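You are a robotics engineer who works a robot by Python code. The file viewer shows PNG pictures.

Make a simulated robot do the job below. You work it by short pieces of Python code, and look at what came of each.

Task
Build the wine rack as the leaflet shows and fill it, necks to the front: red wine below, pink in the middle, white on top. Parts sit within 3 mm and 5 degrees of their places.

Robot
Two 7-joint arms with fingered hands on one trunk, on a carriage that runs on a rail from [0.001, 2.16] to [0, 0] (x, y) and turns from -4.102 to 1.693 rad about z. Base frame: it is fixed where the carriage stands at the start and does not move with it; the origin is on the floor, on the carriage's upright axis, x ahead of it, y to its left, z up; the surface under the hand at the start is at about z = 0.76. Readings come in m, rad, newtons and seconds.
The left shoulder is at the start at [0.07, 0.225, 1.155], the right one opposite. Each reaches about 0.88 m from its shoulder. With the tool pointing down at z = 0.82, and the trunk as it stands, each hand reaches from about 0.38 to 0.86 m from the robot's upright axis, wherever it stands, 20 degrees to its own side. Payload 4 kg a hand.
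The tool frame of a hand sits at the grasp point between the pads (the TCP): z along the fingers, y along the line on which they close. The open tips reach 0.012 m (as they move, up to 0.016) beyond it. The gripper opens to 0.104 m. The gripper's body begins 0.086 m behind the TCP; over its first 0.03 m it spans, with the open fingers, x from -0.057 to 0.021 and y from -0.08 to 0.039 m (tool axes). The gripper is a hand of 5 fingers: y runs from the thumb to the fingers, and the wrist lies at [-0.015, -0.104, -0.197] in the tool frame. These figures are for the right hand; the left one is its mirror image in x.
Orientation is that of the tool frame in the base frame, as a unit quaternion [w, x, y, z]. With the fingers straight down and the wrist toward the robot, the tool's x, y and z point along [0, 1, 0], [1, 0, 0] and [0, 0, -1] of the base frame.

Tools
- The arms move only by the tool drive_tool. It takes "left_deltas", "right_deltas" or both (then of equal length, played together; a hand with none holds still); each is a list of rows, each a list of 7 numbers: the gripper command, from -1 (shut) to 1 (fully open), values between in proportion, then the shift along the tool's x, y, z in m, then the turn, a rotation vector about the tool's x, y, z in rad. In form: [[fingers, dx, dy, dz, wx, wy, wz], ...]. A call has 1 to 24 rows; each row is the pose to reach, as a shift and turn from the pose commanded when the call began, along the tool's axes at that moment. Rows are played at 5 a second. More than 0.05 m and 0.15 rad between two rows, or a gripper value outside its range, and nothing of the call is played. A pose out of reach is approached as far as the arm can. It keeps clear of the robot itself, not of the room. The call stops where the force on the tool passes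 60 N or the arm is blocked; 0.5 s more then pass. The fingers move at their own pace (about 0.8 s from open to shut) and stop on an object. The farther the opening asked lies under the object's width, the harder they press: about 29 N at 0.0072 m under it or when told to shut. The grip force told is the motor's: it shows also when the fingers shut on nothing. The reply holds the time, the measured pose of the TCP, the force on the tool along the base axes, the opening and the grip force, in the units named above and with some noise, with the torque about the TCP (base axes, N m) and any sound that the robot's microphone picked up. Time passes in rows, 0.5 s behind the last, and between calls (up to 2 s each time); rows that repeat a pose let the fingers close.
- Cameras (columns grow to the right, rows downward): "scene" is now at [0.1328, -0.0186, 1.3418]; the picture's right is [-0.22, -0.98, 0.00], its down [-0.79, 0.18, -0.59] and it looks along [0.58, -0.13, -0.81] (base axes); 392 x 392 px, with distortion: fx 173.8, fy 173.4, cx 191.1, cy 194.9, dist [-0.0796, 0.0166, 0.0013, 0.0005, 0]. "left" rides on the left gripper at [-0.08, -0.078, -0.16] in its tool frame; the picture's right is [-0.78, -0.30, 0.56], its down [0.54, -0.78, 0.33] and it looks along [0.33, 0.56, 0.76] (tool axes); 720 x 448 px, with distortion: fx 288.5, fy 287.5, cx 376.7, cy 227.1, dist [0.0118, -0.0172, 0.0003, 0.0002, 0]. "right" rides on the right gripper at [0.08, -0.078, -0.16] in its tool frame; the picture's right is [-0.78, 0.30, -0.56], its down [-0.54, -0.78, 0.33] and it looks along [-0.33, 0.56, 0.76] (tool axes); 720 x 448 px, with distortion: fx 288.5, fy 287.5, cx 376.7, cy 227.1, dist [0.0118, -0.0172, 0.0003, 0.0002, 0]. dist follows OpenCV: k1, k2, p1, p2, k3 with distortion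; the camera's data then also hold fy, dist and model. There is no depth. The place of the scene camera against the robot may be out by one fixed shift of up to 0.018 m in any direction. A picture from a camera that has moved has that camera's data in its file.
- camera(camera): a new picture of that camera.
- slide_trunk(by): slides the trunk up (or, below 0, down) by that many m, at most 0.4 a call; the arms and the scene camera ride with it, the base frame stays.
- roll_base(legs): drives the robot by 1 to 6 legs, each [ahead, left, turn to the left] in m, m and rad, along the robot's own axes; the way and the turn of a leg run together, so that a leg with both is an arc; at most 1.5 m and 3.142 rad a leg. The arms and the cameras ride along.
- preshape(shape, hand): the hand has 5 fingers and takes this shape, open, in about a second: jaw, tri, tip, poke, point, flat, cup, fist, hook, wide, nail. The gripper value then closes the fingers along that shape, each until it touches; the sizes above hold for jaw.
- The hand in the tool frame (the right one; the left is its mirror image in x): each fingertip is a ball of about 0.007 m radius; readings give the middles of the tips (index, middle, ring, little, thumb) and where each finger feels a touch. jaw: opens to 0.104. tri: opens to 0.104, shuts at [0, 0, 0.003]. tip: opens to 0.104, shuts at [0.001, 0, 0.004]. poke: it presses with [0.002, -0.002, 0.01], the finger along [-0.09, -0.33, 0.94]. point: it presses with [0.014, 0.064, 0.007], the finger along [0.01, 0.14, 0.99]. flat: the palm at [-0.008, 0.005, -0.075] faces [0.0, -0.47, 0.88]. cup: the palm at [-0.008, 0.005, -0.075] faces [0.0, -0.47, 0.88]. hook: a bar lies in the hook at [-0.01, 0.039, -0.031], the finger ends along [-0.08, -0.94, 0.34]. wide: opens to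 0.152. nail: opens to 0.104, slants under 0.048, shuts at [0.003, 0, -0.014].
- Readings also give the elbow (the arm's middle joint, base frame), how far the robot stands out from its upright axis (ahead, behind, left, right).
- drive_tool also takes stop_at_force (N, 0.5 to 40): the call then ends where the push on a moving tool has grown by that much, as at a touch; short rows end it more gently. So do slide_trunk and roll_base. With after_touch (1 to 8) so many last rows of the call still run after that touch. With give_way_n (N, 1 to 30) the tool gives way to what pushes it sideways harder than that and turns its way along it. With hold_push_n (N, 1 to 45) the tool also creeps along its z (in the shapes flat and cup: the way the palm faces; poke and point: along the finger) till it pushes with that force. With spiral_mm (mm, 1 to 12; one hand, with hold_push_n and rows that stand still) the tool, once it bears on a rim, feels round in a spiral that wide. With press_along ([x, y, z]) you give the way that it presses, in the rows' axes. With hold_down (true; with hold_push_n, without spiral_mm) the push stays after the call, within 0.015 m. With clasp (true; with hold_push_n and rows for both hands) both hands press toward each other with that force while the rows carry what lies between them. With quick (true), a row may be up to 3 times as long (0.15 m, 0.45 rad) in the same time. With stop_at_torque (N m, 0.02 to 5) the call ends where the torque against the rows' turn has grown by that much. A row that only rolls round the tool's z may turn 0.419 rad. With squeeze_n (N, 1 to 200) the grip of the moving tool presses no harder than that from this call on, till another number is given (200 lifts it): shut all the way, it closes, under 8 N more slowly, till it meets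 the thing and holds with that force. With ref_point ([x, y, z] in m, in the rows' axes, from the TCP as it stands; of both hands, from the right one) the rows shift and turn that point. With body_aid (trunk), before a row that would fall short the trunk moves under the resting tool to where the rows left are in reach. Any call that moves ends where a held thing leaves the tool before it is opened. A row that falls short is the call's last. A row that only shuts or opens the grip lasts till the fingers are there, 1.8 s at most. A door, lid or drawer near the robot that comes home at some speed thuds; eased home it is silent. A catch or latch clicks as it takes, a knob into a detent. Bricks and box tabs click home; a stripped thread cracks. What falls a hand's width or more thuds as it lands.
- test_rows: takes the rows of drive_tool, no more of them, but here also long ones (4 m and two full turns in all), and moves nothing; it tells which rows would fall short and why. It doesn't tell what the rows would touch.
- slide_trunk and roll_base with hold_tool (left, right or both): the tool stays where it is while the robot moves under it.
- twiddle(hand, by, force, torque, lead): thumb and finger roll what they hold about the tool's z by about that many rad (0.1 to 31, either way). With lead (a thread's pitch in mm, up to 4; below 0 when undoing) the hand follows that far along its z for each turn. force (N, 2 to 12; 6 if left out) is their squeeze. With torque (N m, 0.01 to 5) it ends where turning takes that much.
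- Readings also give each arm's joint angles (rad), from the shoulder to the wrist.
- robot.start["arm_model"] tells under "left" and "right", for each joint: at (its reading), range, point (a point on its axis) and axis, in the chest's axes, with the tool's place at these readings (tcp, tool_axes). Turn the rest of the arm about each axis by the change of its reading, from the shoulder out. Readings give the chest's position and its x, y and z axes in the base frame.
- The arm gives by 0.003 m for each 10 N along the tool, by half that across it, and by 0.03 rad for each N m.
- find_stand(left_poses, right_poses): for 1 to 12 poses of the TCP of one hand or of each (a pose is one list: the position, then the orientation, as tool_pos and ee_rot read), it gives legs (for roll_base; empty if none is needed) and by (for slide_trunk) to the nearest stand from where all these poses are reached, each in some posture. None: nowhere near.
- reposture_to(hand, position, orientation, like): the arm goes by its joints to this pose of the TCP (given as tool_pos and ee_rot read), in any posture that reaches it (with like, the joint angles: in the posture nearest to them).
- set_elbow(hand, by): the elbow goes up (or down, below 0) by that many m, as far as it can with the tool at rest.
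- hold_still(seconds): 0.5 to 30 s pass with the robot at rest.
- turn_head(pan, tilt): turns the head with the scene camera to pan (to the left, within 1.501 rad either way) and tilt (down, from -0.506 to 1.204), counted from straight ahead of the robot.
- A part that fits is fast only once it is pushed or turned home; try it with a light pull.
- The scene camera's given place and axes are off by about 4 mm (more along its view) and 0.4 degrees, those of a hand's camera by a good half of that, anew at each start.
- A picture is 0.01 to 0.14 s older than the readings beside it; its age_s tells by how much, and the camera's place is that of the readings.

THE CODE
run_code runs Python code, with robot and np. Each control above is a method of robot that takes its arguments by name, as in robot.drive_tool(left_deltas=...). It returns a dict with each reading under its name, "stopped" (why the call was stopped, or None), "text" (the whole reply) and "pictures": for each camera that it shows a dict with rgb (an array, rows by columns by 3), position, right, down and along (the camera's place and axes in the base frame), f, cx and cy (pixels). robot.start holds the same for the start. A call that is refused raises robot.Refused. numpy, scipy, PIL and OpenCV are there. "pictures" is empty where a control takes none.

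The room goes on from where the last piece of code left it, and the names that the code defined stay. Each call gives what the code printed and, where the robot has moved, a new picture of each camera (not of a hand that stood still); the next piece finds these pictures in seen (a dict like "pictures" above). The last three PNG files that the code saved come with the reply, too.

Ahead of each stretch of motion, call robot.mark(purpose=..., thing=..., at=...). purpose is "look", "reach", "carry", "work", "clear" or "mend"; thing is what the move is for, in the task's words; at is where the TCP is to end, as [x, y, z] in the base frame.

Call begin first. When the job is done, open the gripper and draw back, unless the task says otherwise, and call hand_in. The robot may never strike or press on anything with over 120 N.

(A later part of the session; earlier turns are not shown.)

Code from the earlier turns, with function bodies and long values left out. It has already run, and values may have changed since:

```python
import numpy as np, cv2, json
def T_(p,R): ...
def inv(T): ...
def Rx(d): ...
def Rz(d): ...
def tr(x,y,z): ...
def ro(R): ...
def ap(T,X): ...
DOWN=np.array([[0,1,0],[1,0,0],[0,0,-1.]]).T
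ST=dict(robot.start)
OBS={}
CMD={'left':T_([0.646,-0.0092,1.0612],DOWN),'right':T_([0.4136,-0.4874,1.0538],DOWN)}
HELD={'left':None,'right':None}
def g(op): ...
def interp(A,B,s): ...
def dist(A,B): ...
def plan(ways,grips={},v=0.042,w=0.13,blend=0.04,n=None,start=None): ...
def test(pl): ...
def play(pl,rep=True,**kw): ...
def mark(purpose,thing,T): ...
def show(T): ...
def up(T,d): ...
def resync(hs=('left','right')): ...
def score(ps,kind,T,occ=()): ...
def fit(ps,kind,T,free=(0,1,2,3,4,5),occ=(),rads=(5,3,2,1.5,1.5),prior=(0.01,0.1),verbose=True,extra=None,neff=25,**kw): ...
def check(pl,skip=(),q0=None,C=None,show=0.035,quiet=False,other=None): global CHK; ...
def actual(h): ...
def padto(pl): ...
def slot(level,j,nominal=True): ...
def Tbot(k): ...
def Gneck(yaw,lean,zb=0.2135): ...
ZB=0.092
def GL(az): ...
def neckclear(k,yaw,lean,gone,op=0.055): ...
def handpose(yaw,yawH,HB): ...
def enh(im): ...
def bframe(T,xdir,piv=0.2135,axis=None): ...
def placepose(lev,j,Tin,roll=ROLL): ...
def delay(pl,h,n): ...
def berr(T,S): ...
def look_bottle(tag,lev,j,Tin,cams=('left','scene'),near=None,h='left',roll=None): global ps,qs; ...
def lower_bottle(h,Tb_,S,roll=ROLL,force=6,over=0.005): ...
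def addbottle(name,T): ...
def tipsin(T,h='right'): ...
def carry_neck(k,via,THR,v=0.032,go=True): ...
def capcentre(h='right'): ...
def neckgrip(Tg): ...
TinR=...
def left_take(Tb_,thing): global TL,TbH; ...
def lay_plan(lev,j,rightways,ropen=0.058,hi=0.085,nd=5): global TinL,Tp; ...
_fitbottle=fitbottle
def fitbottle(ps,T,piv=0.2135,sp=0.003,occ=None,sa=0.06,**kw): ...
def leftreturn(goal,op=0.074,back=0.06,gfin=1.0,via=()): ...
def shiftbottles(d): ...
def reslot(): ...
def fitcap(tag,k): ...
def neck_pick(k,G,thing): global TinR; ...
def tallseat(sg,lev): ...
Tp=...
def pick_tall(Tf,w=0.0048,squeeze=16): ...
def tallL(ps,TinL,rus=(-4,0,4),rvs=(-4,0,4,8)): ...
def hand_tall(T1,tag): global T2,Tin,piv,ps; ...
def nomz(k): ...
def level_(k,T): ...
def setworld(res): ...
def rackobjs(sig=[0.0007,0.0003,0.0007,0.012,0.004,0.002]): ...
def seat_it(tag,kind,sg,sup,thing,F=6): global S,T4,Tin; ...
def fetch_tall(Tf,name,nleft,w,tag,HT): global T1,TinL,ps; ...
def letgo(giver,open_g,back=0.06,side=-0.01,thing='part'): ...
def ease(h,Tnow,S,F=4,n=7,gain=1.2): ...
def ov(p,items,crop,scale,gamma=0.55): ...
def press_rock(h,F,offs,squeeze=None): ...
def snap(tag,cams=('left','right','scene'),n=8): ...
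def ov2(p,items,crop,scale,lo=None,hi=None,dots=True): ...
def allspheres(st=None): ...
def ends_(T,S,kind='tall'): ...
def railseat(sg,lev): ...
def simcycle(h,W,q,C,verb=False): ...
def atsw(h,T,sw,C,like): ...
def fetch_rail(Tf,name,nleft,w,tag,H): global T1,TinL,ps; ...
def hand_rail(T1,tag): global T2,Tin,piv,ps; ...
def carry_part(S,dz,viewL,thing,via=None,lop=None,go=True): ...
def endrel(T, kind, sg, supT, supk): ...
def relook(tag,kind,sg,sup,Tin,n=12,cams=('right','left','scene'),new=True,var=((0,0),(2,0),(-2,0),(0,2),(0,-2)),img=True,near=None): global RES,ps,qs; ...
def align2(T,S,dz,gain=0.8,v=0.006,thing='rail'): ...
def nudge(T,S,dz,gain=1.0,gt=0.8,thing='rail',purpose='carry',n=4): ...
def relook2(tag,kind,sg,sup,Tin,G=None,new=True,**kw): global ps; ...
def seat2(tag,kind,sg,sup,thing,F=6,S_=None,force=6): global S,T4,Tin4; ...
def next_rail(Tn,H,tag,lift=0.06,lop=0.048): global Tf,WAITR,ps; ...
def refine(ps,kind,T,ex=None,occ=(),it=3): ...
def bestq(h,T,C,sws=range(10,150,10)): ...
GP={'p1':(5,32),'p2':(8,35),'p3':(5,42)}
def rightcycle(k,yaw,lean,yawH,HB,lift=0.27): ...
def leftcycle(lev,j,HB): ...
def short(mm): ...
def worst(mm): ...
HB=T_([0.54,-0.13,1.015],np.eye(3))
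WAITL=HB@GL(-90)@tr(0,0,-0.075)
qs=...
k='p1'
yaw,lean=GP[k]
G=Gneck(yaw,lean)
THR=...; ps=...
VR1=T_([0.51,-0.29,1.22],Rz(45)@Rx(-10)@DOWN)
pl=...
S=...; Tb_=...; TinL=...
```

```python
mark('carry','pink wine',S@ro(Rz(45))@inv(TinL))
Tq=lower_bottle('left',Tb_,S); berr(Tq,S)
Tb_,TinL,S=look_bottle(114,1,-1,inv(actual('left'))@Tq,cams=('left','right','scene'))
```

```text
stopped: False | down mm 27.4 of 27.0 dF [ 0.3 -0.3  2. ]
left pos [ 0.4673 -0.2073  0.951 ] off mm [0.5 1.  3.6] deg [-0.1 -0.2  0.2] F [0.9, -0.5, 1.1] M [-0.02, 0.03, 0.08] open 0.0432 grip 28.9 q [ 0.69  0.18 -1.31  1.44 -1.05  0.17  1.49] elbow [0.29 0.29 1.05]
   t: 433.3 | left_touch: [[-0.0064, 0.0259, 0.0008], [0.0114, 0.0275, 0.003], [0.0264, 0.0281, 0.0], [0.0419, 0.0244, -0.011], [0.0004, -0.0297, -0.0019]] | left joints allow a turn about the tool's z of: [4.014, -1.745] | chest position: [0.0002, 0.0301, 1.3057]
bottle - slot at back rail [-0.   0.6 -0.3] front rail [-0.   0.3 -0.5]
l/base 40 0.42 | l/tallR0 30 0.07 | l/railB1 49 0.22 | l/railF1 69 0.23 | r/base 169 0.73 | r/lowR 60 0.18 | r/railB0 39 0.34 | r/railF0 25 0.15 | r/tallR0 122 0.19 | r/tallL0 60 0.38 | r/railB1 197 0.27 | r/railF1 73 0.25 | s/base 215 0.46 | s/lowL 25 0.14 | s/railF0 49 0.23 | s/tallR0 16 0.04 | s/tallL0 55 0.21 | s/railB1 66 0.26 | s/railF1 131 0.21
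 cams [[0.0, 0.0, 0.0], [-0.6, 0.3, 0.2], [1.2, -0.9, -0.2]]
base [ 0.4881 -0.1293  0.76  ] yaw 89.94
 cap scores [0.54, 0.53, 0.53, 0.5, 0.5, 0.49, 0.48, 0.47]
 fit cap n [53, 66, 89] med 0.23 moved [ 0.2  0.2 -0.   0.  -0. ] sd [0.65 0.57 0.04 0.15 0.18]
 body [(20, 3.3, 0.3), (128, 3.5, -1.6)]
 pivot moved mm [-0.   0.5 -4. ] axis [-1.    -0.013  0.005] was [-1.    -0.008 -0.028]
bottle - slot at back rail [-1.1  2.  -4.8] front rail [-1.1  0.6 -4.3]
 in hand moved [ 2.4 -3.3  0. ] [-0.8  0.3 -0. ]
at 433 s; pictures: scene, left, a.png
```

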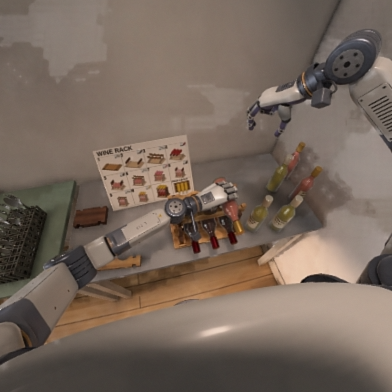

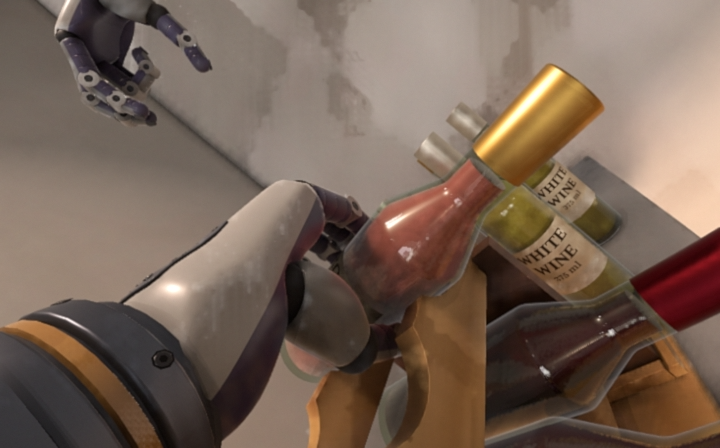

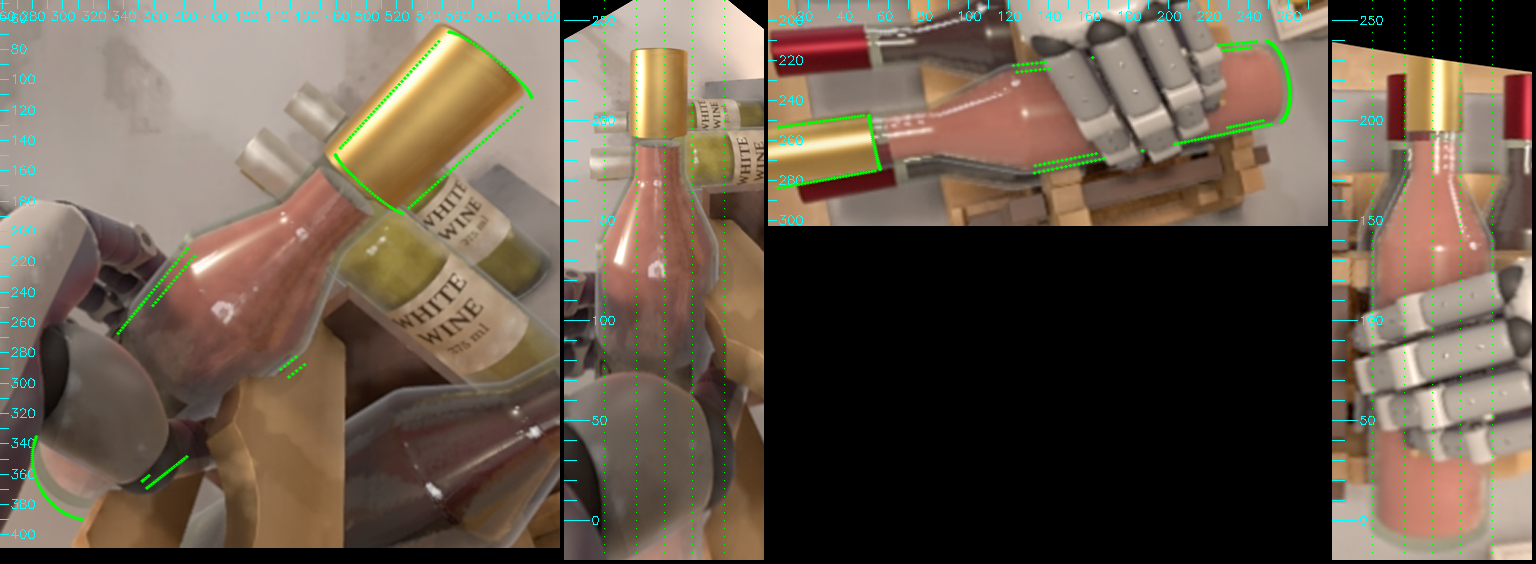

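```python
addbottle('s1R',slot(1,-1,False))
def next_bottle(k,goalL,tag,viaR=(),viaL=(),pre=0.045,go=True,gfin=1.0):
    global pl
    G=Gneck(*GP[k]); PRE=up(Tbot(k)@G,pre); resync(('right',))
    pll=leftreturn(goalL,via=viaL,gfin=gfin); plr=plan({'right':list(viaR)+[up(PRE,0.03),PRE]},grips={'right':g(0.056)},v=0.038,w=0.12,blend=0.03)
    pl=padto({**pll,**plr}); check(pl); near=min([v[0] for kk,v in CHK['worst'].items() if kk[0]=='right']+[1])
    if not(test(pl) and CHK['self_'][0]>0.012 and near>0.008 and go): print('not played'); return False
    mark('reach',{'p':'pink wine','w':'white wine'}[k[0]],PRE)
    if not play(pl): return False
    fitcap(tag,k); return True
next_bottle('p2',WAITL,115,go=False)
```

```text
rows 20 self (0.176, 'finger3.2', 'finger0.0', 1)
  left margin 0.52 err 0.0001 0.000 q [ 1.07  0.62 -1.42  1.93  0.1  -0.43  2.49] sw 76 elbow [0.33 0.43 1.17]
  right margin 0.53 err 0.0000 0.000 q [ 0.65  1.58 -1.    1.62  0.78 -0.58  0.21] sw 105 elbow [ 0.08 -0.54  1.3 ]
  near: [('l', 's1R', 0.003, 'thumb.1', 0), ('l', 'railF1', 0.005, 'thumb.2', 0), ('r', 'p2', 0.019, 'finger0.0', 12), ('l', 's0R', 0.031, 'thumb.0', 0)]
  test: every row is in reach
not played
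at 433 s; pictures: scene
```

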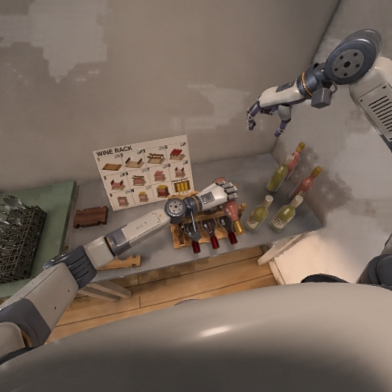

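```python
mark('reach','pink wine',pl['right'][-1][0])
if play(pl): fitcap(115,'p2')
```

```text
left pos [ 0.5418 -0.0636  1.1242] off mm [ 1.8 -1.  -2.2] deg [ 0.4  0.1 -0.2] F [-0.1, 0.7, 0.4] M [0.01, -0.01, -0.02] open 0.101 grip 0.1 q [ 1.08  0.61 -1.42  1.91  0.12 -0.42  2.48] elbow [0.33 0.43 1.17]
right pos [ 0.5002 -0.6313  1.019 ] off mm [-0.7  0.5 -2. ] deg [0.2 0.5 0. ] F [-0.1, 0.0, -0.3] M [0.01, -0.02, 0.02] open 0.0563 grip 0.1 q [ 0.61  1.58 -0.97  1.62  0.79 -0.59  0.2 ] elbow [ 0.08 -0.53  1.3 ]
   t: 438.3 | left joints allow a turn about the tool's z of: [6.283, -2.967] | right joints allow a turn about the tool's z of: [2.967, 0.0] | chest position: [0.0003, 0.0303, 1.3064]
 fit cap n [99] med 0.27 moved [3.  2.9] sd [0.08 0.11]
p2 [ 0.5041 -0.6306  0.76  ] yaw 90.00 score 0.79
at 438 s; pictures: scene, right, left, b.png
```

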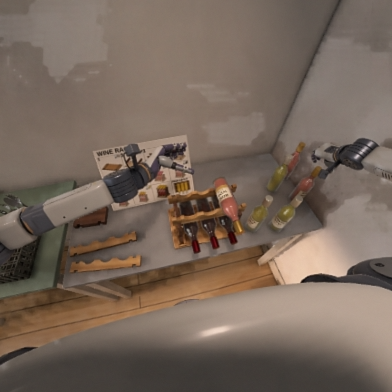

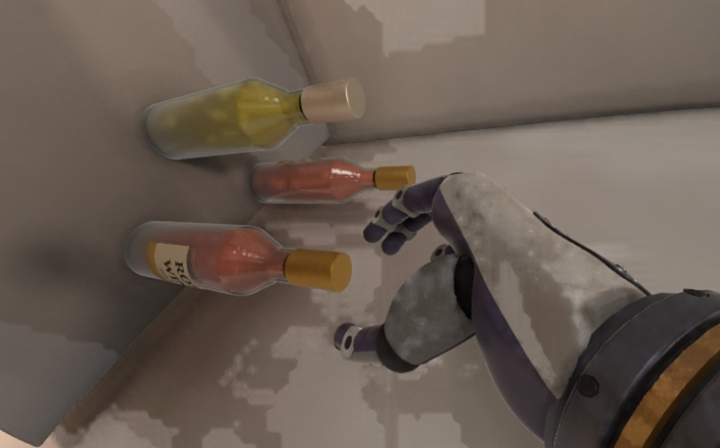

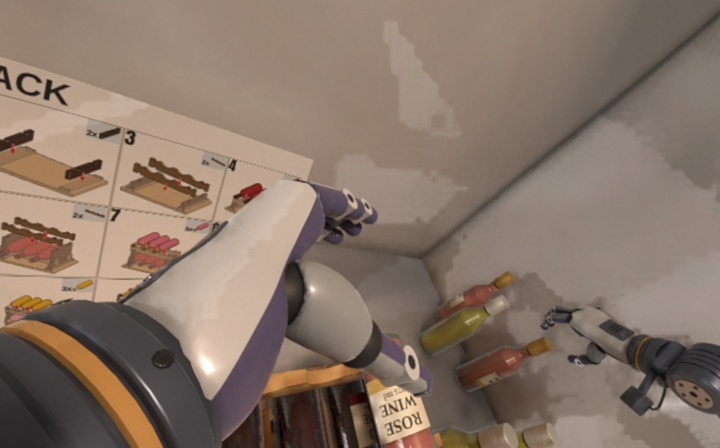

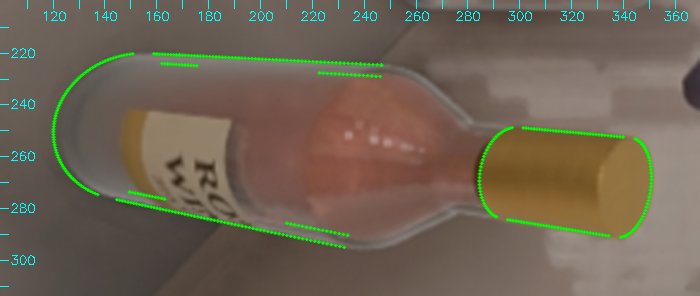

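```python
pr=snap(116,('right',))
for kk in('p3','w3'):
    T=fit(pr[:1],'cap',Tbot(kk),free=(0,1),rads=(6,4,2.5,1.5),prior=(0.006,0.1)); print(kk,show(T),round(score(pr[:1],'cap',T),2)); OBS[kk]=('bottle',T)
def bring(k,via_fn,tag,yawH=47):
    global ps,Tb_,THR
    yaw,lean=GP[k]; G=Gneck(yaw,lean); thing={'p':'pink wine','w':'white wine'}[k[0]]
    if not neck_pick(k,G,thing): return False
    A=CMD['right']; THR=handpose(yaw,yawH,HB)
    if not carry_neck(thing,via_fn(A,THR),THR): return False
    ps=snap(tag); Tb_=fitbottle(ps,ps[1]['tool']['right']@TinR); print(show(Tb_),Tb_[:3,2]); return True
bring('p2',lambda A,THR:[up(A,0.21),T_([0.515,-0.42,THR[2,3]+0.006],interp(A,THR,0.45)[:3,:3])],117)
```

```text
fit cap n [85] med 0.13 moved [2.4 1.6] sd [0.22 0.16]
p3 [ 0.6673 -0.6601  0.76  ] yaw 90.00 0.88
 fit cap n [99] med 0.62 moved [1.6 1.2] sd [0.15 0.1 ]
w3 [ 0.5985 -0.545   0.76  ] yaw 90.00 0.4
off lateral 0.2 along pinch 0.8 z 1.3
right pos [ 0.505  -0.6297  0.9776] off mm [ 0.4 -1.2  0.3] deg [0.2 0.  0.1] F [0.0, -0.1, -0.3] M [0.05, 0.0, 0.0] open 0.0187 grip 28.1 q [ 0.57  1.51 -1.    1.56  0.65 -0.53  0.31] elbow [ 0.09 -0.53  1.28]
   t: 442.2 | left_mean force: [-0.05, 0.07, 0.04] | right_mean force: [0.54, -0.06, 0.19] | right_touch: [[0.0073, 0.0123, 0.005], [-0.0087, 0.0118, 0.0015], -, -, [-0.0007, -0.014, 0.0018]] | right joints allow a turn about the tool's z of: [3.491, 0.0] | chest position: [0.0004, 0.0304, 1.3064]
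cap off the pinch centre mm [ 0.8 -0.2] R 18.1
grip ok True
rows 25 self (0.048, 'thumb.0', 'held', 24)
  right margin 0.29 err 0.0001 0.000 q [ 1.23  0.68 -0.84  2.17  0.83 -1.71  0.07] sw 61 elbow [ 0.33 -0.4   1.23]
  near: [('r', 'table', -0.009, 'held', 0), ('r', 's1R', 0.02, 'held', 21), ('r', 'wally', 0.023, 'held', 0)]
  test: every row is in reach
right pos [ 0.5379 -0.1314  1.2338] off mm [-1.7 -3.2  2.2] deg [-0.3 -0.3 -0.3] F [-0.1, -0.5, -7.2] M [0.07, 0.05, -0.02] open 0.0172 grip 28.1 q [ 1.26  0.7  -0.86  2.17  0.85 -1.71  0.09] elbow [ 0.33 -0.4   1.24]
   t: 449.2 | right_touch: [[0.0063, 0.0127, 0.0054], [-0.0092, 0.012, 0.0024], -, -, [-0.0023, -0.0136, 0.0017]] | right joints allow a turn about the tool's z of: [0.873, -3.491] | chest position: [-0.0008, 0.0296, 1.3045]
 fit cap n [55, 51, 11] med 0.27 moved [-0.3 -0.5 -0.  -0.1  0.1] sd [0.36 0.57 0.04 0.15 0.1 ]
 body [(55, 3.3, -0.0), (85, 5.0, 0.0), (120, 4.2, 0.6), (22, 3.9, 1.7), (55, 5.4, 0.1), (85, 4.0, 0.2), (120, 4.8, 1.0)]
 pivot moved mm [ 1.1 -0.9 -0.9] axis [-0.023  0.044  0.999] was [-0.005  0.005  1.   ]
[ 0.5439 -0.144   1.0161] yaw 128.68 [-0.0226  0.0441  0.9988]
at 449 s; pictures: scene, right, a.png
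```

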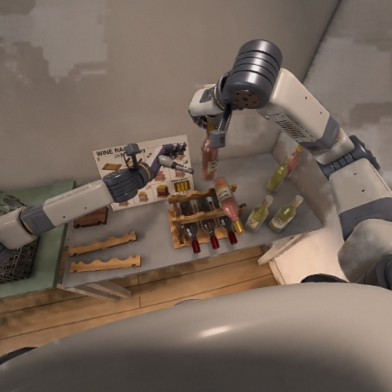

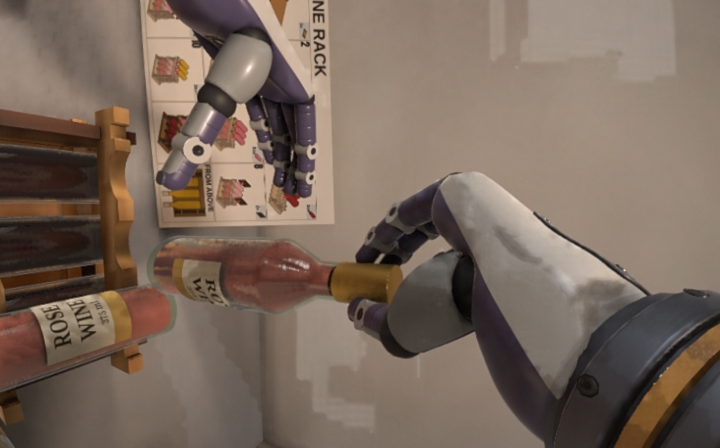

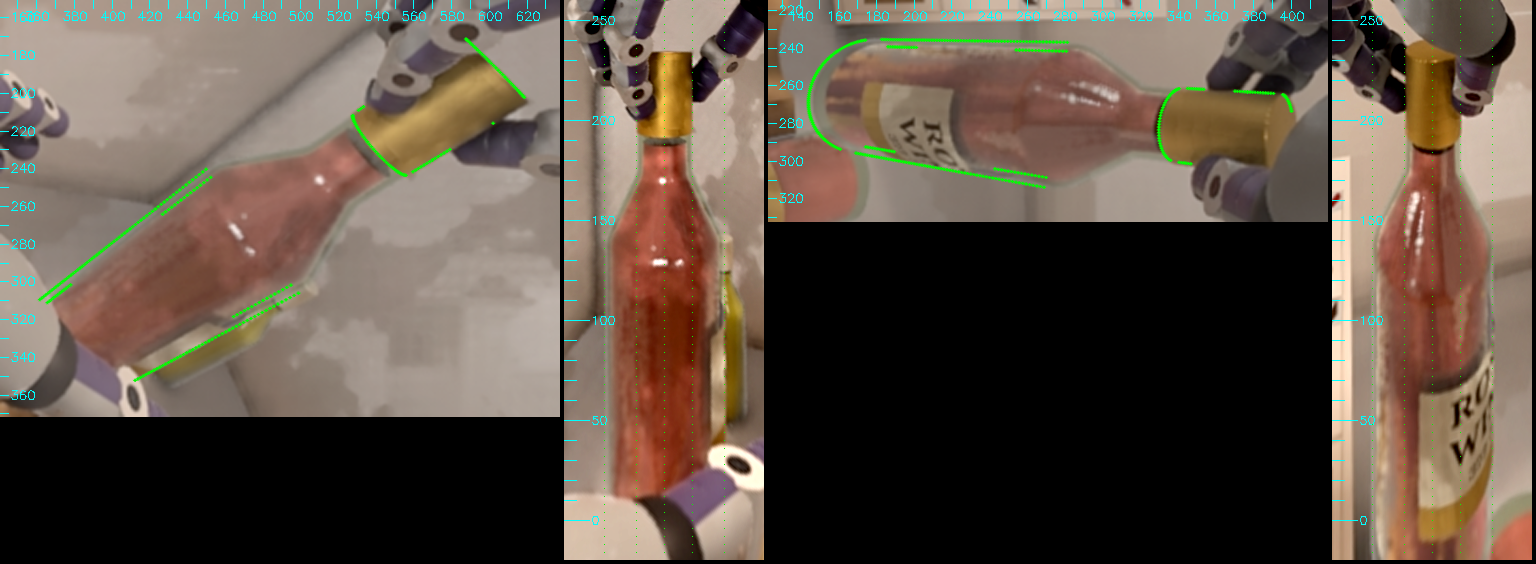

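```python
def lay(lev,j,thing,tag,VR,hi=0.085):
    global Tb_,TinL,S,pl
    if not left_take(Tb_,thing): return False
    pl=lay_plan(lev,j,[tr(0,-0.07,0.045)@actual('right')]+list(VR),hi=hi); near=min([v[0] for kk,v in CHK['worst'].items()]+[1])
    if not(test(pl) and CHK['self_'][0]>0.008 and near>0.004): print('not played'); return False
    mark('carry',thing,Tp)
    if not play(pl): return False
    Tb_,TinL,S=look_bottle(tag,lev,j,TinL,cams=('left','right','scene')); return True
print(lay(1,0,'pink wine',118,[VR1]))
```

```text
rows 6 self (0.015, 'thumb.1', 'held', 5)
  left margin 0.51 err 0.0001 0.000 q [ 0.98  0.37 -1.37  1.77 -0.02 -0.48  2.49] sw 67 elbow [0.34 0.36 1.13]
  near: []
  test: every row is in reach
off [ 0.  -0.5  0.5] None
left pos [ 0.5402 -0.1436  1.1072] off mm [-0.8 -0.2 -0.8] deg [-0.  -0.2  0.2] F [0.7, -1.7, 0.3] M [0.01, -0.04, -0.01] open 0.0524 grip 29.5 q [ 0.97  0.37 -1.37  1.77 -0.04 -0.48  2.5 ] elbow [0.34 0.36 1.13]
   t: 453.8 | left_mean force: [0.08, 0.09, 0.04] | left_touch: [[-0.0054, 0.0271, 0.0013], [0.0107, 0.0267, 0.003], [0.0288, 0.0264, -0.0003], -, [0.0009, -0.0311, -0.0002]] | right_mean force: [-0.27, 0.03, -6.67] | right_touch: [[0.0062, 0.0113, 0.0039], [-0.0089, 0.012, 0.0032], -, -, [-0.002, -0.0142, 0.0022]] | left joints allow a turn about the tool's z of: [6.283, -2.967] | chest position: [0.0006, 0.03, 1.3054]
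left ok True
rows 23 self (0.012, 'held', 'thumb.0', 0)
  left margin 0.51 err 0.0001 0.000 q [ 0.77  0.4  -1.34  1.64 -0.99  0.18  1.63] sw 63 elbow [0.3  0.37 1.08]
  right margin 0.25 err 0.0000 0.000 q [ 1.    1.14 -0.49  1.96  1.48 -1.5  -0.18] sw 60 elbow [ 0.2  -0.5   1.24]
  near: [('l', 'railB1', 0.01, 'held', 22), ('l', 'railF1', 0.01, 'held', 22), ('l', 's1R', 0.017, 'held', 22)]
  test: every row is in reach
left pos [ 0.4675 -0.1287  0.9762] off mm [-0.9  2.8 -1.1] deg [ 0.2 -0.   0.1] F [0.0, -0.4, -0.4] M [-0.03, 0.0, 0.03] open 0.0438 grip 28.7 q [ 0.78  0.42 -1.36  1.65 -0.95  0.18  1.59] elbow [0.3  0.37 1.08]
right pos [ 0.51   -0.2869  1.221 ] off mm [0.  3.1 1. ] deg [ 0.1 -0.2 -0.1] F [0.8, -0.8, 0.4] M [0.0, -0.03, -0.03] open 0.0572 grip 0.1 q [ 1.02  1.15 -0.52  1.96  1.48 -1.48 -0.18] elbow [ 0.2  -0.5   1.24]
   t: 460.4 | left_touch: [[-0.0061, 0.0257, 0.0016], [0.0113, 0.0257, 0.0037], [0.0273, 0.0256, -0.0004], [0.0406, 0.023, -0.0095], [0.0005, -0.0322, -0.0002]] | left joints allow a turn about the tool's z of: [4.538, -2.793] | right joints allow a turn about the tool's z of: [3.142, -2.793] | chest position: [0.0006, 0.0299, 1.3057]
l/base 16 0.16 | l/tallR0 20 0.17 | l/railB1 80 0.18 | l/railF1 100 0.17 | r/base 145 0.35 | r/lowL 10 0.08 | r/lowR 55 0.13 | r/railB0 38 0.27 | r/railF0 21 0.12 | r/tallR0 108 0.21 | r/tallL0 45 0.31 | r/railB1 69 0.23 | r/railF1 111 0.32 | s/base 189 0.38 | s/lowL 43 0.26 | s/railF0 10 0.26 | s/tallL0 60 0.33 | s/railB1 37 0.19 | s/railF1 153 0.26
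 cams [[0.0, 0.0, 0.0], [0.9, -1.9, 0.8], [-0.2, -0.8, -0.6]]
base [ 0.4883 -0.1257  0.76  ] yaw 89.94
 cap scores [0.51, 0.5, 0.5, 0.47, 0.44, 0.44, 0.42, 0.41]
 fit cap n [90, 53, 99] med 0.43 moved [ 0.3  2.   0.   0.5 -0.1] sd [0.79 0.62 0.04 0.17 0.22]
 body [(120, 5.8, -2.0), (18, 6.2, -2.9), (128, 4.4, -0.3)]
 pivot moved mm [ 0.3  0.8 -0.9] axis [-1.     0.005  0.02 ] was [-1.     0.013  0.013]
bottle - slot at back rail [ 0.3  1.3 21.1] front rail [ 0.3  1.6 23.1]
 in hand moved [ 0.1 -1.2 -0.3] [-0.6 -1.   0. ]
True
at 460 s; pictures: scene, right, left, a.png
```

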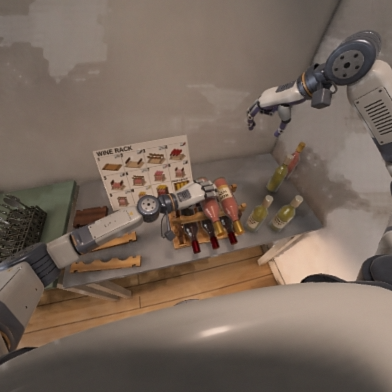

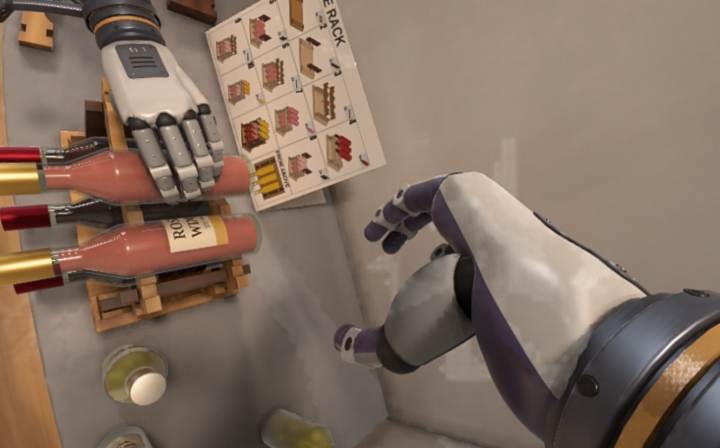

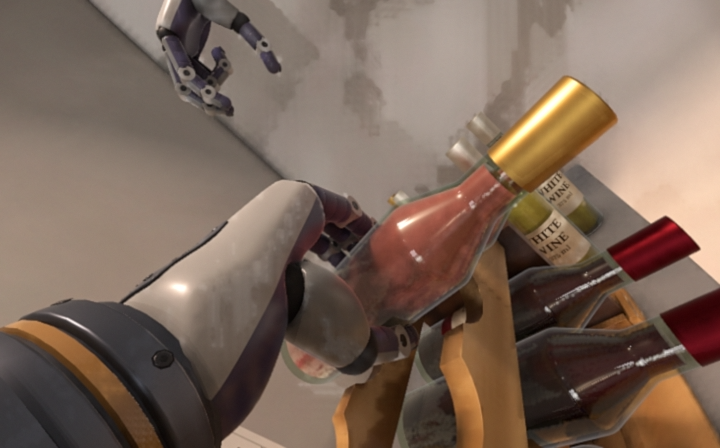

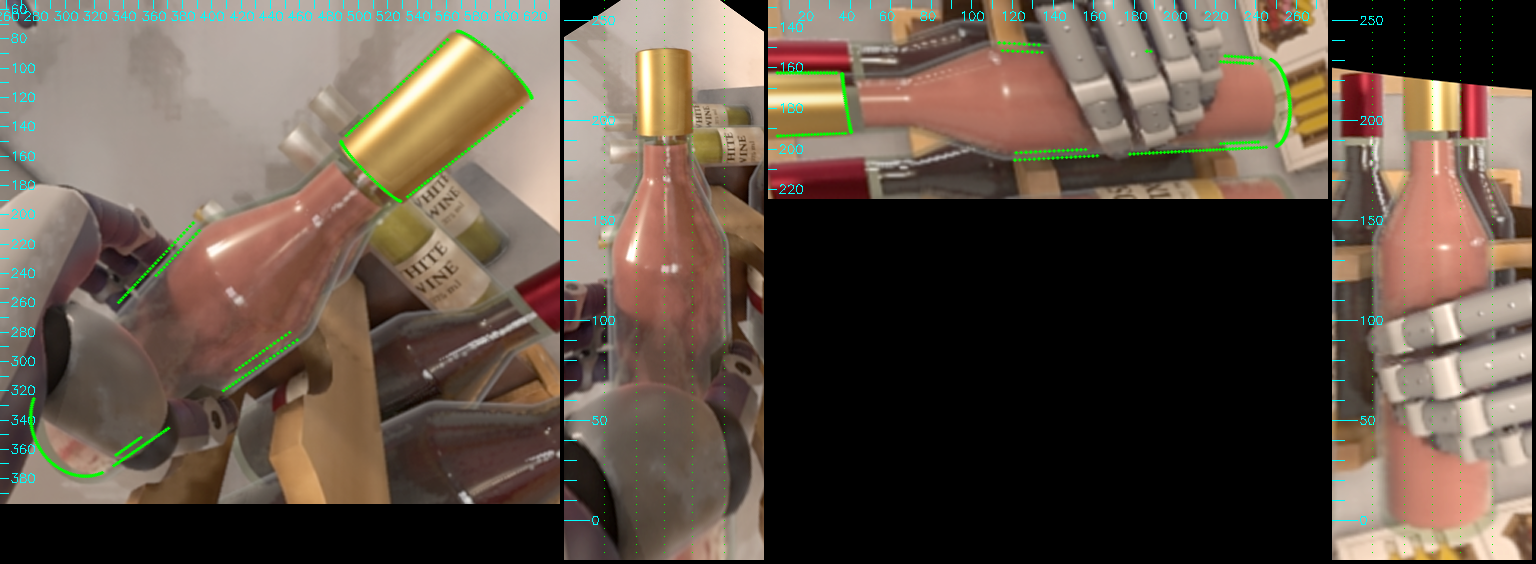

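```python
def touchcon(h,A,R=0.0285,sp=0.001):
    X=ap(A,np.array([t for i,t in enumerate(ST[h+'_touch']) if t is not None and i!=3]))
    def e(T):
        Y=ap(inv(T),X); d=np.linalg.norm(Y[:,:2],axis=1)-R; return np.array([(d[:-1].mean()-d[-1])/2/sp])
    return e
A=ps[0]['tool']['left']; cap=ap(Tb_,[0,0,0.214]); p0=ap(Tb_,[0,0,ZB])+[0,0,-0.003]; z=(cap-p0)/np.linalg.norm(cap-p0)
Ts=bframe(tr(0,0,-0.003)@Tb_,Tb_[:3,0],piv=ZB,axis=z)
print(touchcon('left',A)(Tb_),touchcon('left',A)(Ts))
Tq=_fitbottle(qs,Ts,piv=ZB,sp=0.003,sa=0.1,rads=(3,2,1.5),extra=touchcon('left',A)); berr(Tq,S); print(touchcon('left',A)(Tq))
```

```text
[-1.8574] [0.371]
 fit cap n [93, 53, 99] med 0.44 moved [ 0.9  1.3  0.   0.4 -0.3] sd [0.83 0.61 0.04 0.16 0.23]
 body [(120, 5.8, -1.2), (18, 6.2, -3.1), (128, 4.4, -0.4)]
 pivot moved mm [-0.   0.2  2. ] axis [-1.     0.003  0.027] was [-0.999  0.005  0.044]
bottle - slot at back rail [ 0.2  1.7 19.7] front rail [ 0.3  1.8 22.4]
[-0.9567]
at 460 s; pictures: a.png
```

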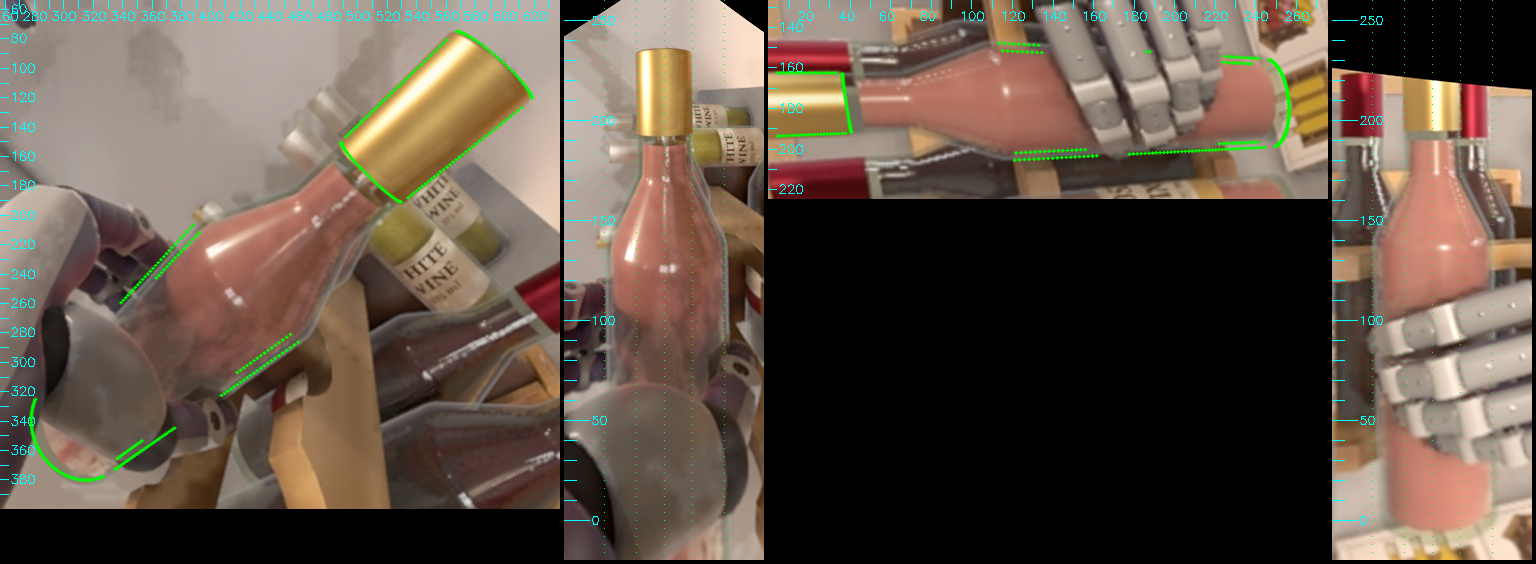

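```python
Tb_=bframe(Tq,Tb_[:3,0],piv=ZB); TinL=inv(ps[0]['tool']['left'])@Tb_
mark('carry','pink wine',S@ro(Rz(45))@inv(TinL))
Tq=lower_bottle('left',Tb_,S); berr(Tq,S)
Tb_,TinL,S=look_bottle(119,1,0,inv(actual('left'))@Tq,cams=('left','right','scene'))
```

```text
stopped: False | down mm 20.7 of 21.5 dF [ 0.  -0.2  0.6]
left pos [ 0.4675 -0.133   0.9558] off mm [-0.4 -3.2  5.7] deg [-0.  -0.1  0. ] F [0.0, -0.6, 0.2] M [0.02, 0.02, -0.03] open 0.0438 grip 28.9 q [ 0.67  0.38 -1.27  1.59 -1.    0.24  1.52] elbow [0.28 0.36 1.06]
   t: 462.9 | left_touch: [[-0.0059, 0.026, 0.0019], [0.0112, 0.0269, 0.0038], [0.0268, 0.0271, -0.0003], [0.0413, 0.0236, -0.01], [0.0018, -0.0322, -0.0005]] | left joints allow a turn about the tool's z of: [4.538, -2.443] | chest position: [-0.0013, 0.03, 1.3061]
bottle - slot at back rail [-0.9 -3.4  0.9] front rail [-0.9 -3.3  0.8]
l/base 18 0.13 | l/tallR0 8 0.24 | l/railB1 50 0.17 | l/railF1 71 0.23 | r/base 162 0.28 | r/lowR 63 0.17 | r/railB0 39 0.32 | r/railF0 23 0.13 | r/tallR0 121 0.19 | r/tallL0 65 0.29 | r/railB1 92 0.30 | r/railF1 95 0.20 | s/base 169 0.37 | s/lowL 33 0.13 | s/railF0 20 0.43 | s/tallR0 14 0.06 | s/tallL0 52 0.32 | s/railB1 51 0.29 | s/railF1 156 0.22
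 cams [[0.0, 0.0, 0.0], [0.6, 1.3, 0.2], [1.6, -0.8, 0.9]]
base [ 0.4882 -0.1283  0.76  ] yaw 89.98
 cap scores [0.61, 0.61, 0.53, 0.52, 0.51, 0.49, 0.47, 0.44]
 fit cap n [78, 38, 99] med 0.57 moved [-6.2 -2.7 -0.2 -0.7  1.7] sd [0.86 0.57 0.03 0.15 0.24]
 body [(19, 4.1, 8.6), (129, 3.2, 3.7)]
 pivot moved mm [ 0.7  5.1 -0.2] axis [-1.  0.  0.] was [-0.999  0.041 -0.002]
bottle - slot at back rail [0.  5.  0.7] front rail [0.  4.7 0.7]
 in hand moved [-3.4 -3.7 -0.7] [-0.1  0.1 -0. ]
at 463 s; pictures: scene, left, a.png
```

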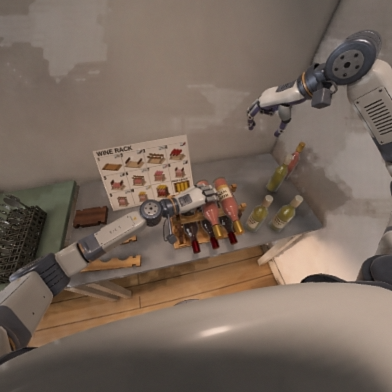

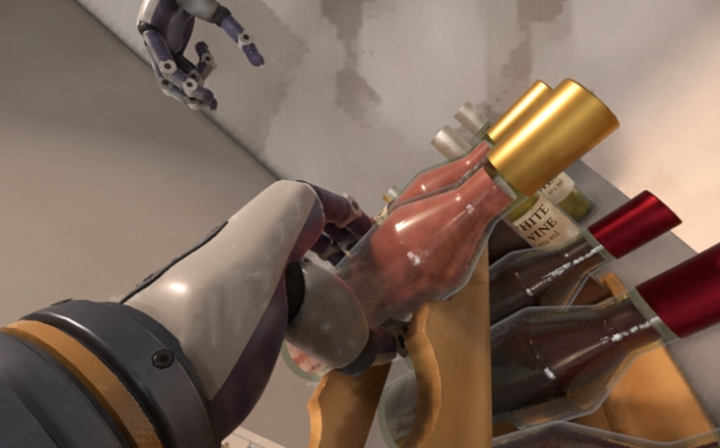

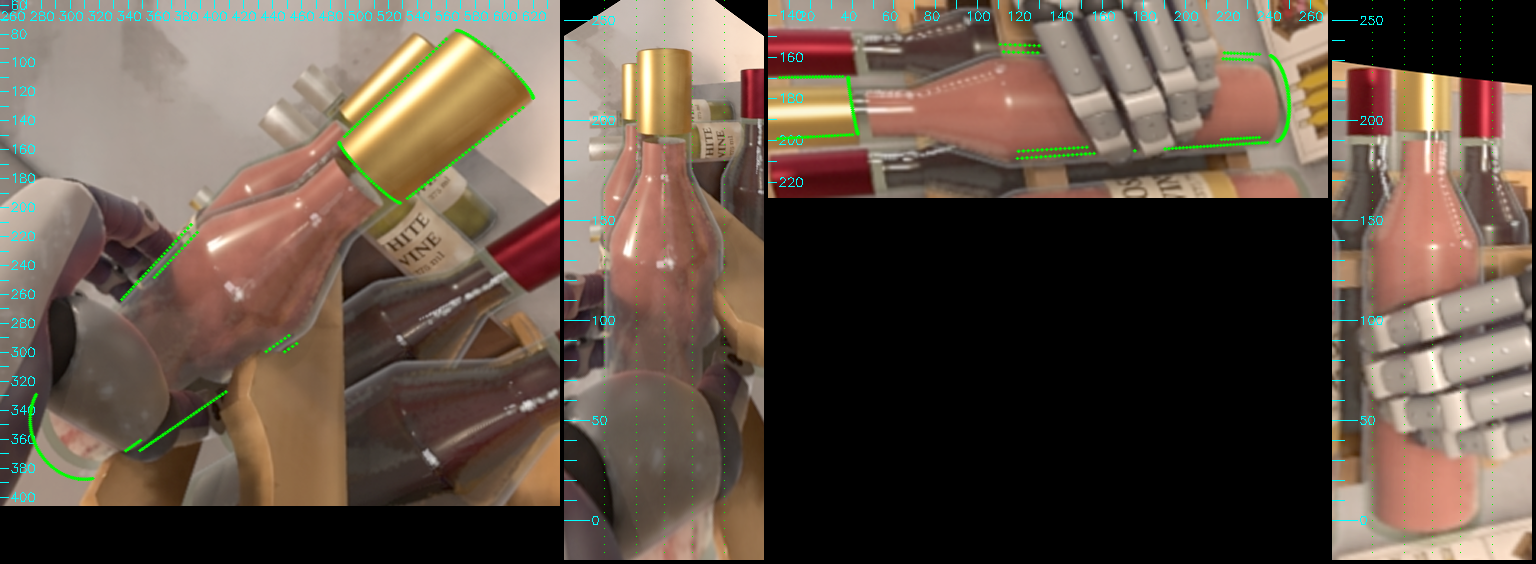

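```python
addbottle('s1M',slot(1,0,False)); GP['p3']=(5,43)
next_bottle('p3',WAITL,120,go=False)
G=Gneck(*GP['p3']); print(neckclear('p3',*GP['p3'],('p1','p2')))
```

```text
rows 20 self (0.21, 'finger3.2', 'finger0.0', 0)
  left margin 0.45 err 0.0001 0.000 q [ 1.1   0.62 -1.45  1.92  0.07 -0.42  2.55] sw 78 elbow [0.33 0.43 1.18]
  right margin 0.54 err 0.0002 0.000 q [ 0.9   0.93 -0.69  0.9   0.54 -0.74 -0.31] sw 65 elbow [ 0.24 -0.46  1.19]
  near: [('l', 's1M', 0.002, 'thumb.1', 0), ('l', 's1R', 0.006, 'finger0.0', 0), ('l', 'railF1', 0.007, 'thumb.2', 0), ('r', 'wally', 0.014, 'finger1.0', 13), ('r', 'p3', 0.019, 'finger0.0', 14)]
  test: every row is in reach
not played
0.01387064321730009
at 463 s; pictures: scene
```

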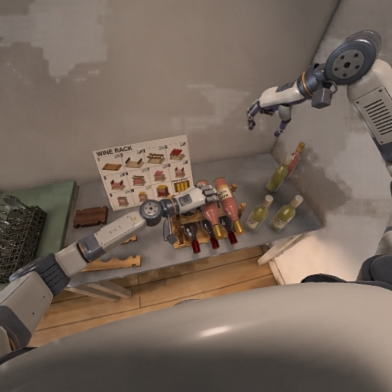

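```python
mark('reach','pink wine',pl['right'][-1][0])
if play(pl): fitcap(120,'p3')
```

```text
left pos [ 0.5419 -0.0605  1.124 ] off mm [ 1.9  2.1 -2.4] deg [-0.1 -0.  -0.3] F [1.2, 0.3, 0.0] M [0.04, 0.01, -0.02] open 0.0992 grip 0.1 q [ 1.1   0.62 -1.45  1.92  0.06 -0.41  2.55] elbow [0.33 0.43 1.18]
right pos [ 0.6691 -0.6582  1.019 ] off mm [ 1.9 -0.1 -1.7] deg [0.1 0.3 0.4] F [0.0, 0.4, 0.0] M [0.01, 0.0, 0.04] open 0.0565 grip 0.0 q [ 0.9   0.92 -0.66  0.89  0.55 -0.74 -0.35] elbow [ 0.25 -0.46  1.18]
   t: 468.0 | left joints allow a turn about the tool's z of: [6.283, -2.967] | right joints allow a turn about the tool's z of: [1.571, -0.524] | chest position: [-0.0006, 0.03, 1.304]
 fit cap n [100] med 0.16 moved [0.5 1.3] sd [0.07 0.11]
p3 [ 0.6679 -0.6589  0.76  ] yaw 90.00 score 0.89
at 468 s; pictures: scene, right, left, b.png
```

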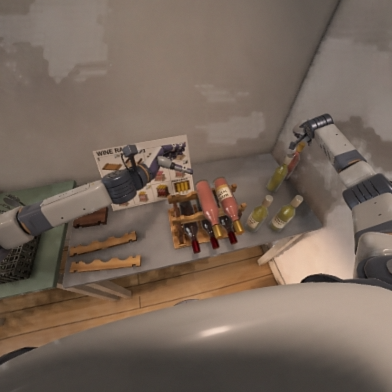

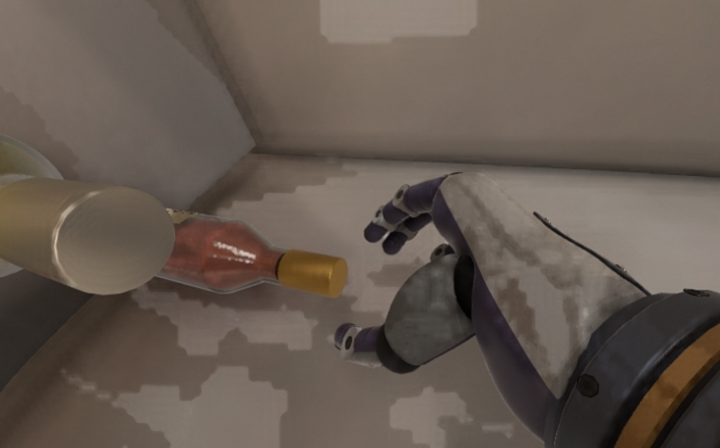

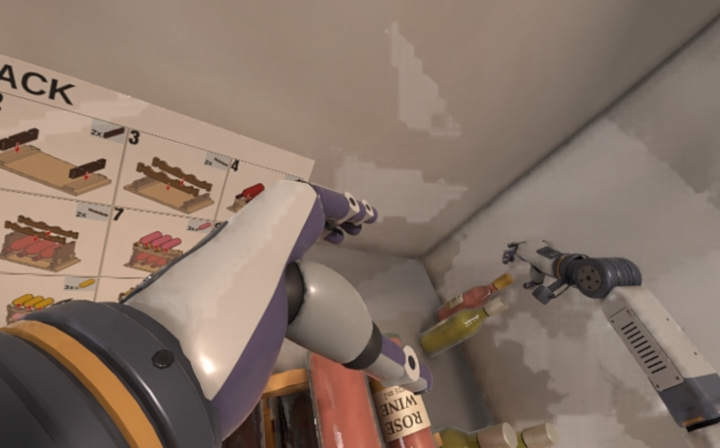

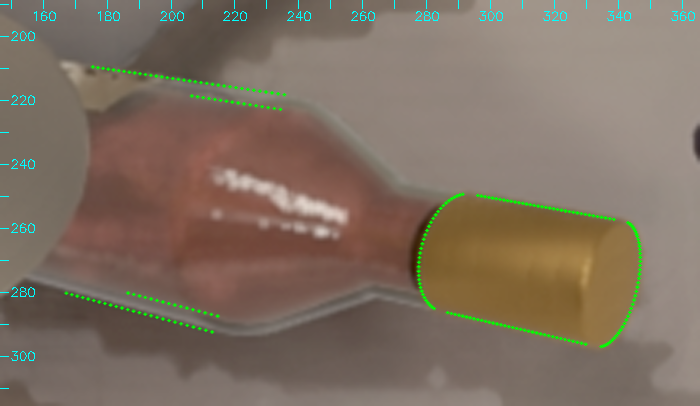

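```python
G=Gneck(*GP['p3']); resync(); pl=plan({'right':Tbot('p3')@G},v=0.013); check(pl,show=0.06)
c=CHK['worst'].get(('right','w3'),(1,))[0]; print(c)
if c>0.015:
    print(bring('p3',lambda A,THR:[tr(0.003,0.012,0.2)@A,T_([0.66,-0.52,THR[2,3]+0.008],interp(A,THR,0.3)[:3,:3])],121,yawH=44))
```

```text
rows 6 self (0.346, 'upper', 'upper', 0)
  right margin 0.78 err 0.0001 0.000 q [ 0.86  0.87 -0.67  0.82  0.5  -0.66 -0.3 ] sw 64 elbow [ 0.25 -0.45  1.17]
  near: [('r', 'p3', 0.012, 'thumb.0', 2), ('r', 'wally', 0.014, 'finger1.0', 0), ('r', 'w3', 0.042, 'cam', 5)]
0.04230304984884473
off lateral -0.5 along pinch -0.9 z -1.5
right pos [ 0.6671 -0.6576  0.9749] off mm [ 0.3 -0.3  0.7] deg [0.  0.1 0. ] F [0.1, 0.8, -0.5] M [0.02, 0.04, 0.01] open 0.0214 grip 28.1 q [ 0.86  0.87 -0.67  0.82  0.5  -0.66 -0.31] elbow [ 0.25 -0.45  1.17]
   t: 472.3 | left_mean force: [-0.1, 0.05, 0.07] | right_mean force: [0.48, 0.22, 0.1] | right_touch: [[0.006, 0.0119, 0.0048], [-0.0089, 0.0139, 0.003], -, -, [-0.001, -0.012, 0.0023]] | right joints allow a turn about the tool's z of: [1.396, -0.524] | chest position: [-0.0003, 0.0299, 1.304]
cap off the pinch centre mm [ 0.8 -1.5] R 17.9
grip ok True
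rows 26 self (0.049, 'finger0.0', 'held', 25)
  right margin 0.17 err 0.0001 0.000 q [ 1.18  0.6  -0.84  2.22  0.62 -1.83  0.03] sw 59 elbow [ 0.34 -0.38  1.21]
  near: [('r', 'table', -0.009, 'held', 0), ('r', 'wally', -0.005, 'held', 0), ('r', 's1M', 0.018, 'held', 25), ('r', 's1R', 0.02, 'held', 22), ('r', 'w3', 0.028, 'held', 10)]
  test: every row is in reach
False
at 472 s; pictures: scene, right
```

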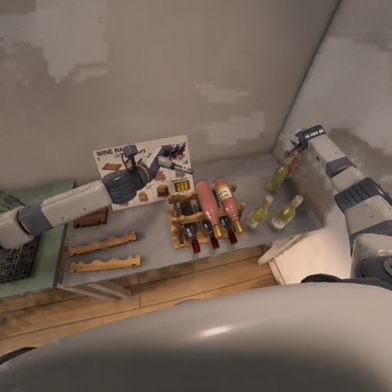

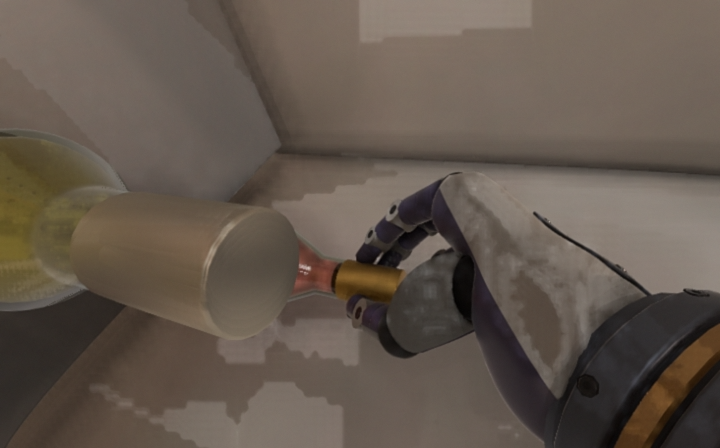

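```python
A=CMD['right']
for yh in(44,50,56):
    THR=handpose(GP['p3'][0],yh,HB); via=[tr(0.003,0.016,0.19)@A,T_([0.66,-0.52,THR[2,3]+0.008],interp(A,THR,0.3)[:3,:3])]
    carry_neck('pink wine',via,THR,go=False)
```

```text
rows 26 self (0.049, 'finger0.0', 'held', 25)
  right margin 0.17 err 0.0001 0.000 q [ 1.18  0.6  -0.84  2.22  0.62 -1.83  0.03] sw 59 elbow [ 0.34 -0.38  1.21]
  near: [('r', 'table', -0.009, 'held', 0), ('r', 'wally', -0.005, 'held', 0), ('r', 's1M', 0.018, 'held', 25), ('r', 's1R', 0.02, 'held', 22), ('r', 'w3', 0.026, 'held', 10)]
  test: every row is in reach
rows 26 self (0.049, 'finger0.0', 'held', 25)
  right margin 0.27 err 0.0001 0.000 q [ 1.16  0.65 -0.81  2.23  0.69 -1.74 -0.04] sw 59 elbow [ 0.33 -0.39  1.21]
  near: [('r', 'table', -0.009, 'held', 0), ('r', 'wally', -0.005, 'held', 0), ('r', 's1M', 0.018, 'held', 25), ('r', 's1R', 0.02, 'held', 22), ('r', 'w3', 0.026, 'held', 10)]
  test: every row is in reach
rows 26 self (0.049, 'finger0.0', 'held', 25)
  right margin 0.27 err 0.0001 0.000 q [ 1.14  0.7  -0.78  2.24  0.77 -1.64 -0.12] sw 59 elbow [ 0.32 -0.41  1.2 ]
  near: [('r', 'table', -0.009, 'held', 0), ('r', 'wally', -0.005, 'held', 0), ('r', 's1M', 0.018, 'held', 25), ('r', 's1R', 0.02, 'held', 22), ('r', 'w3', 0.026, 'held', 10)]
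  test: every row is in reach
at 472 s; pictures: scene
```

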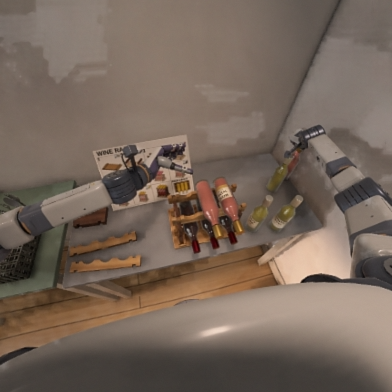

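```python
THR=handpose(GP['p3'][0],50,HB); via=[tr(0.003,0.016,0.19)@A,T_([0.66,-0.52,THR[2,3]+0.008],interp(A,THR,0.3)[:3,:3])]
pl=plan({'right':via+[THR]},v=0.032,w=0.1,blend=0.06); pl['right']=[(up(A,0.002),-1)]+[(T,gr) for T,gr in pl['right'] if dist(T,A)[0]>0.004]
n=len(pl['right']); pt=padto({**pl,**delay(plan({'left':HB@GL(-90)},v=0.022),'left',n)}); sv=HELD['right']; HELD['right']=None; check(pt); HELD['right']=sv
if CHK['self_'][0]>0.02:
    mark('carry','pink wine',THR)
    if play(pl):
        ps=snap(121); Tb_=fitbottle(ps,ps[1]['tool']['right']@TinR); print(show(Tb_),Tb_[:3,2])
```

```text
rows 32 self (0.069, 'cam', 'finger0.4', 31)
  right margin 0.27 err 0.0001 0.000 q [ 1.16  0.65 -0.81  2.23  0.69 -1.74 -0.04] sw 59 elbow [ 0.33 -0.39  1.21]
  left margin 0.45 err 0.0001 0.000 q [ 1.05  0.41 -1.45  1.79 -0.   -0.5   2.55] sw 72 elbow [0.35 0.37 1.15]
  near: [('r', 'wally', 0.013, 'finger1.0', 0)]
right pos [ 0.5382 -0.1298  1.2285] off mm [ 0.1 -0.2  0.3] deg [-0.2 -0.1 -0. ] F [0.2, 0.0, -6.2] M [0.08, 0.05, -0.04] open 0.0189 grip 27.4 q [ 1.16  0.65 -0.82  2.24  0.68 -1.74 -0.04] elbow [ 0.33 -0.39  1.2 ]
   t: 479.2 | right_touch: [[0.0083, 0.0112, 0.005], [-0.0087, 0.0133, 0.0033], -, -, [0.0005, -0.0131, 0.0024]] | right joints allow a turn about the tool's z of: [0.873, -3.665] | chest position: [0.0013, 0.0292, 1.3058]
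 fit cap n [58, 46, 32] med 0.27 moved [ 0.  0. -0.  0. -0.] sd [0.31 0.56 0.04 0.15 0.08]
 body [(57, 4.6, 0.1), (85, 4.8, -0.2), (120, 3.9, 0.1), (22, 4.8, 0.0), (55, 5.3, 0.1), (85, 4.6, 0.7), (120, 4.3, -1.0)]
 pivot moved mm [ 0.5 -2.2 -3. ] axis [-0.021  0.036  0.999] was [-0.003  0.003  1.   ]
[ 0.545  -0.1399  1.0115] yaw 134.91 [-0.021   0.0363  0.9991]
at 479 s; pictures: scene, right, a.png
```

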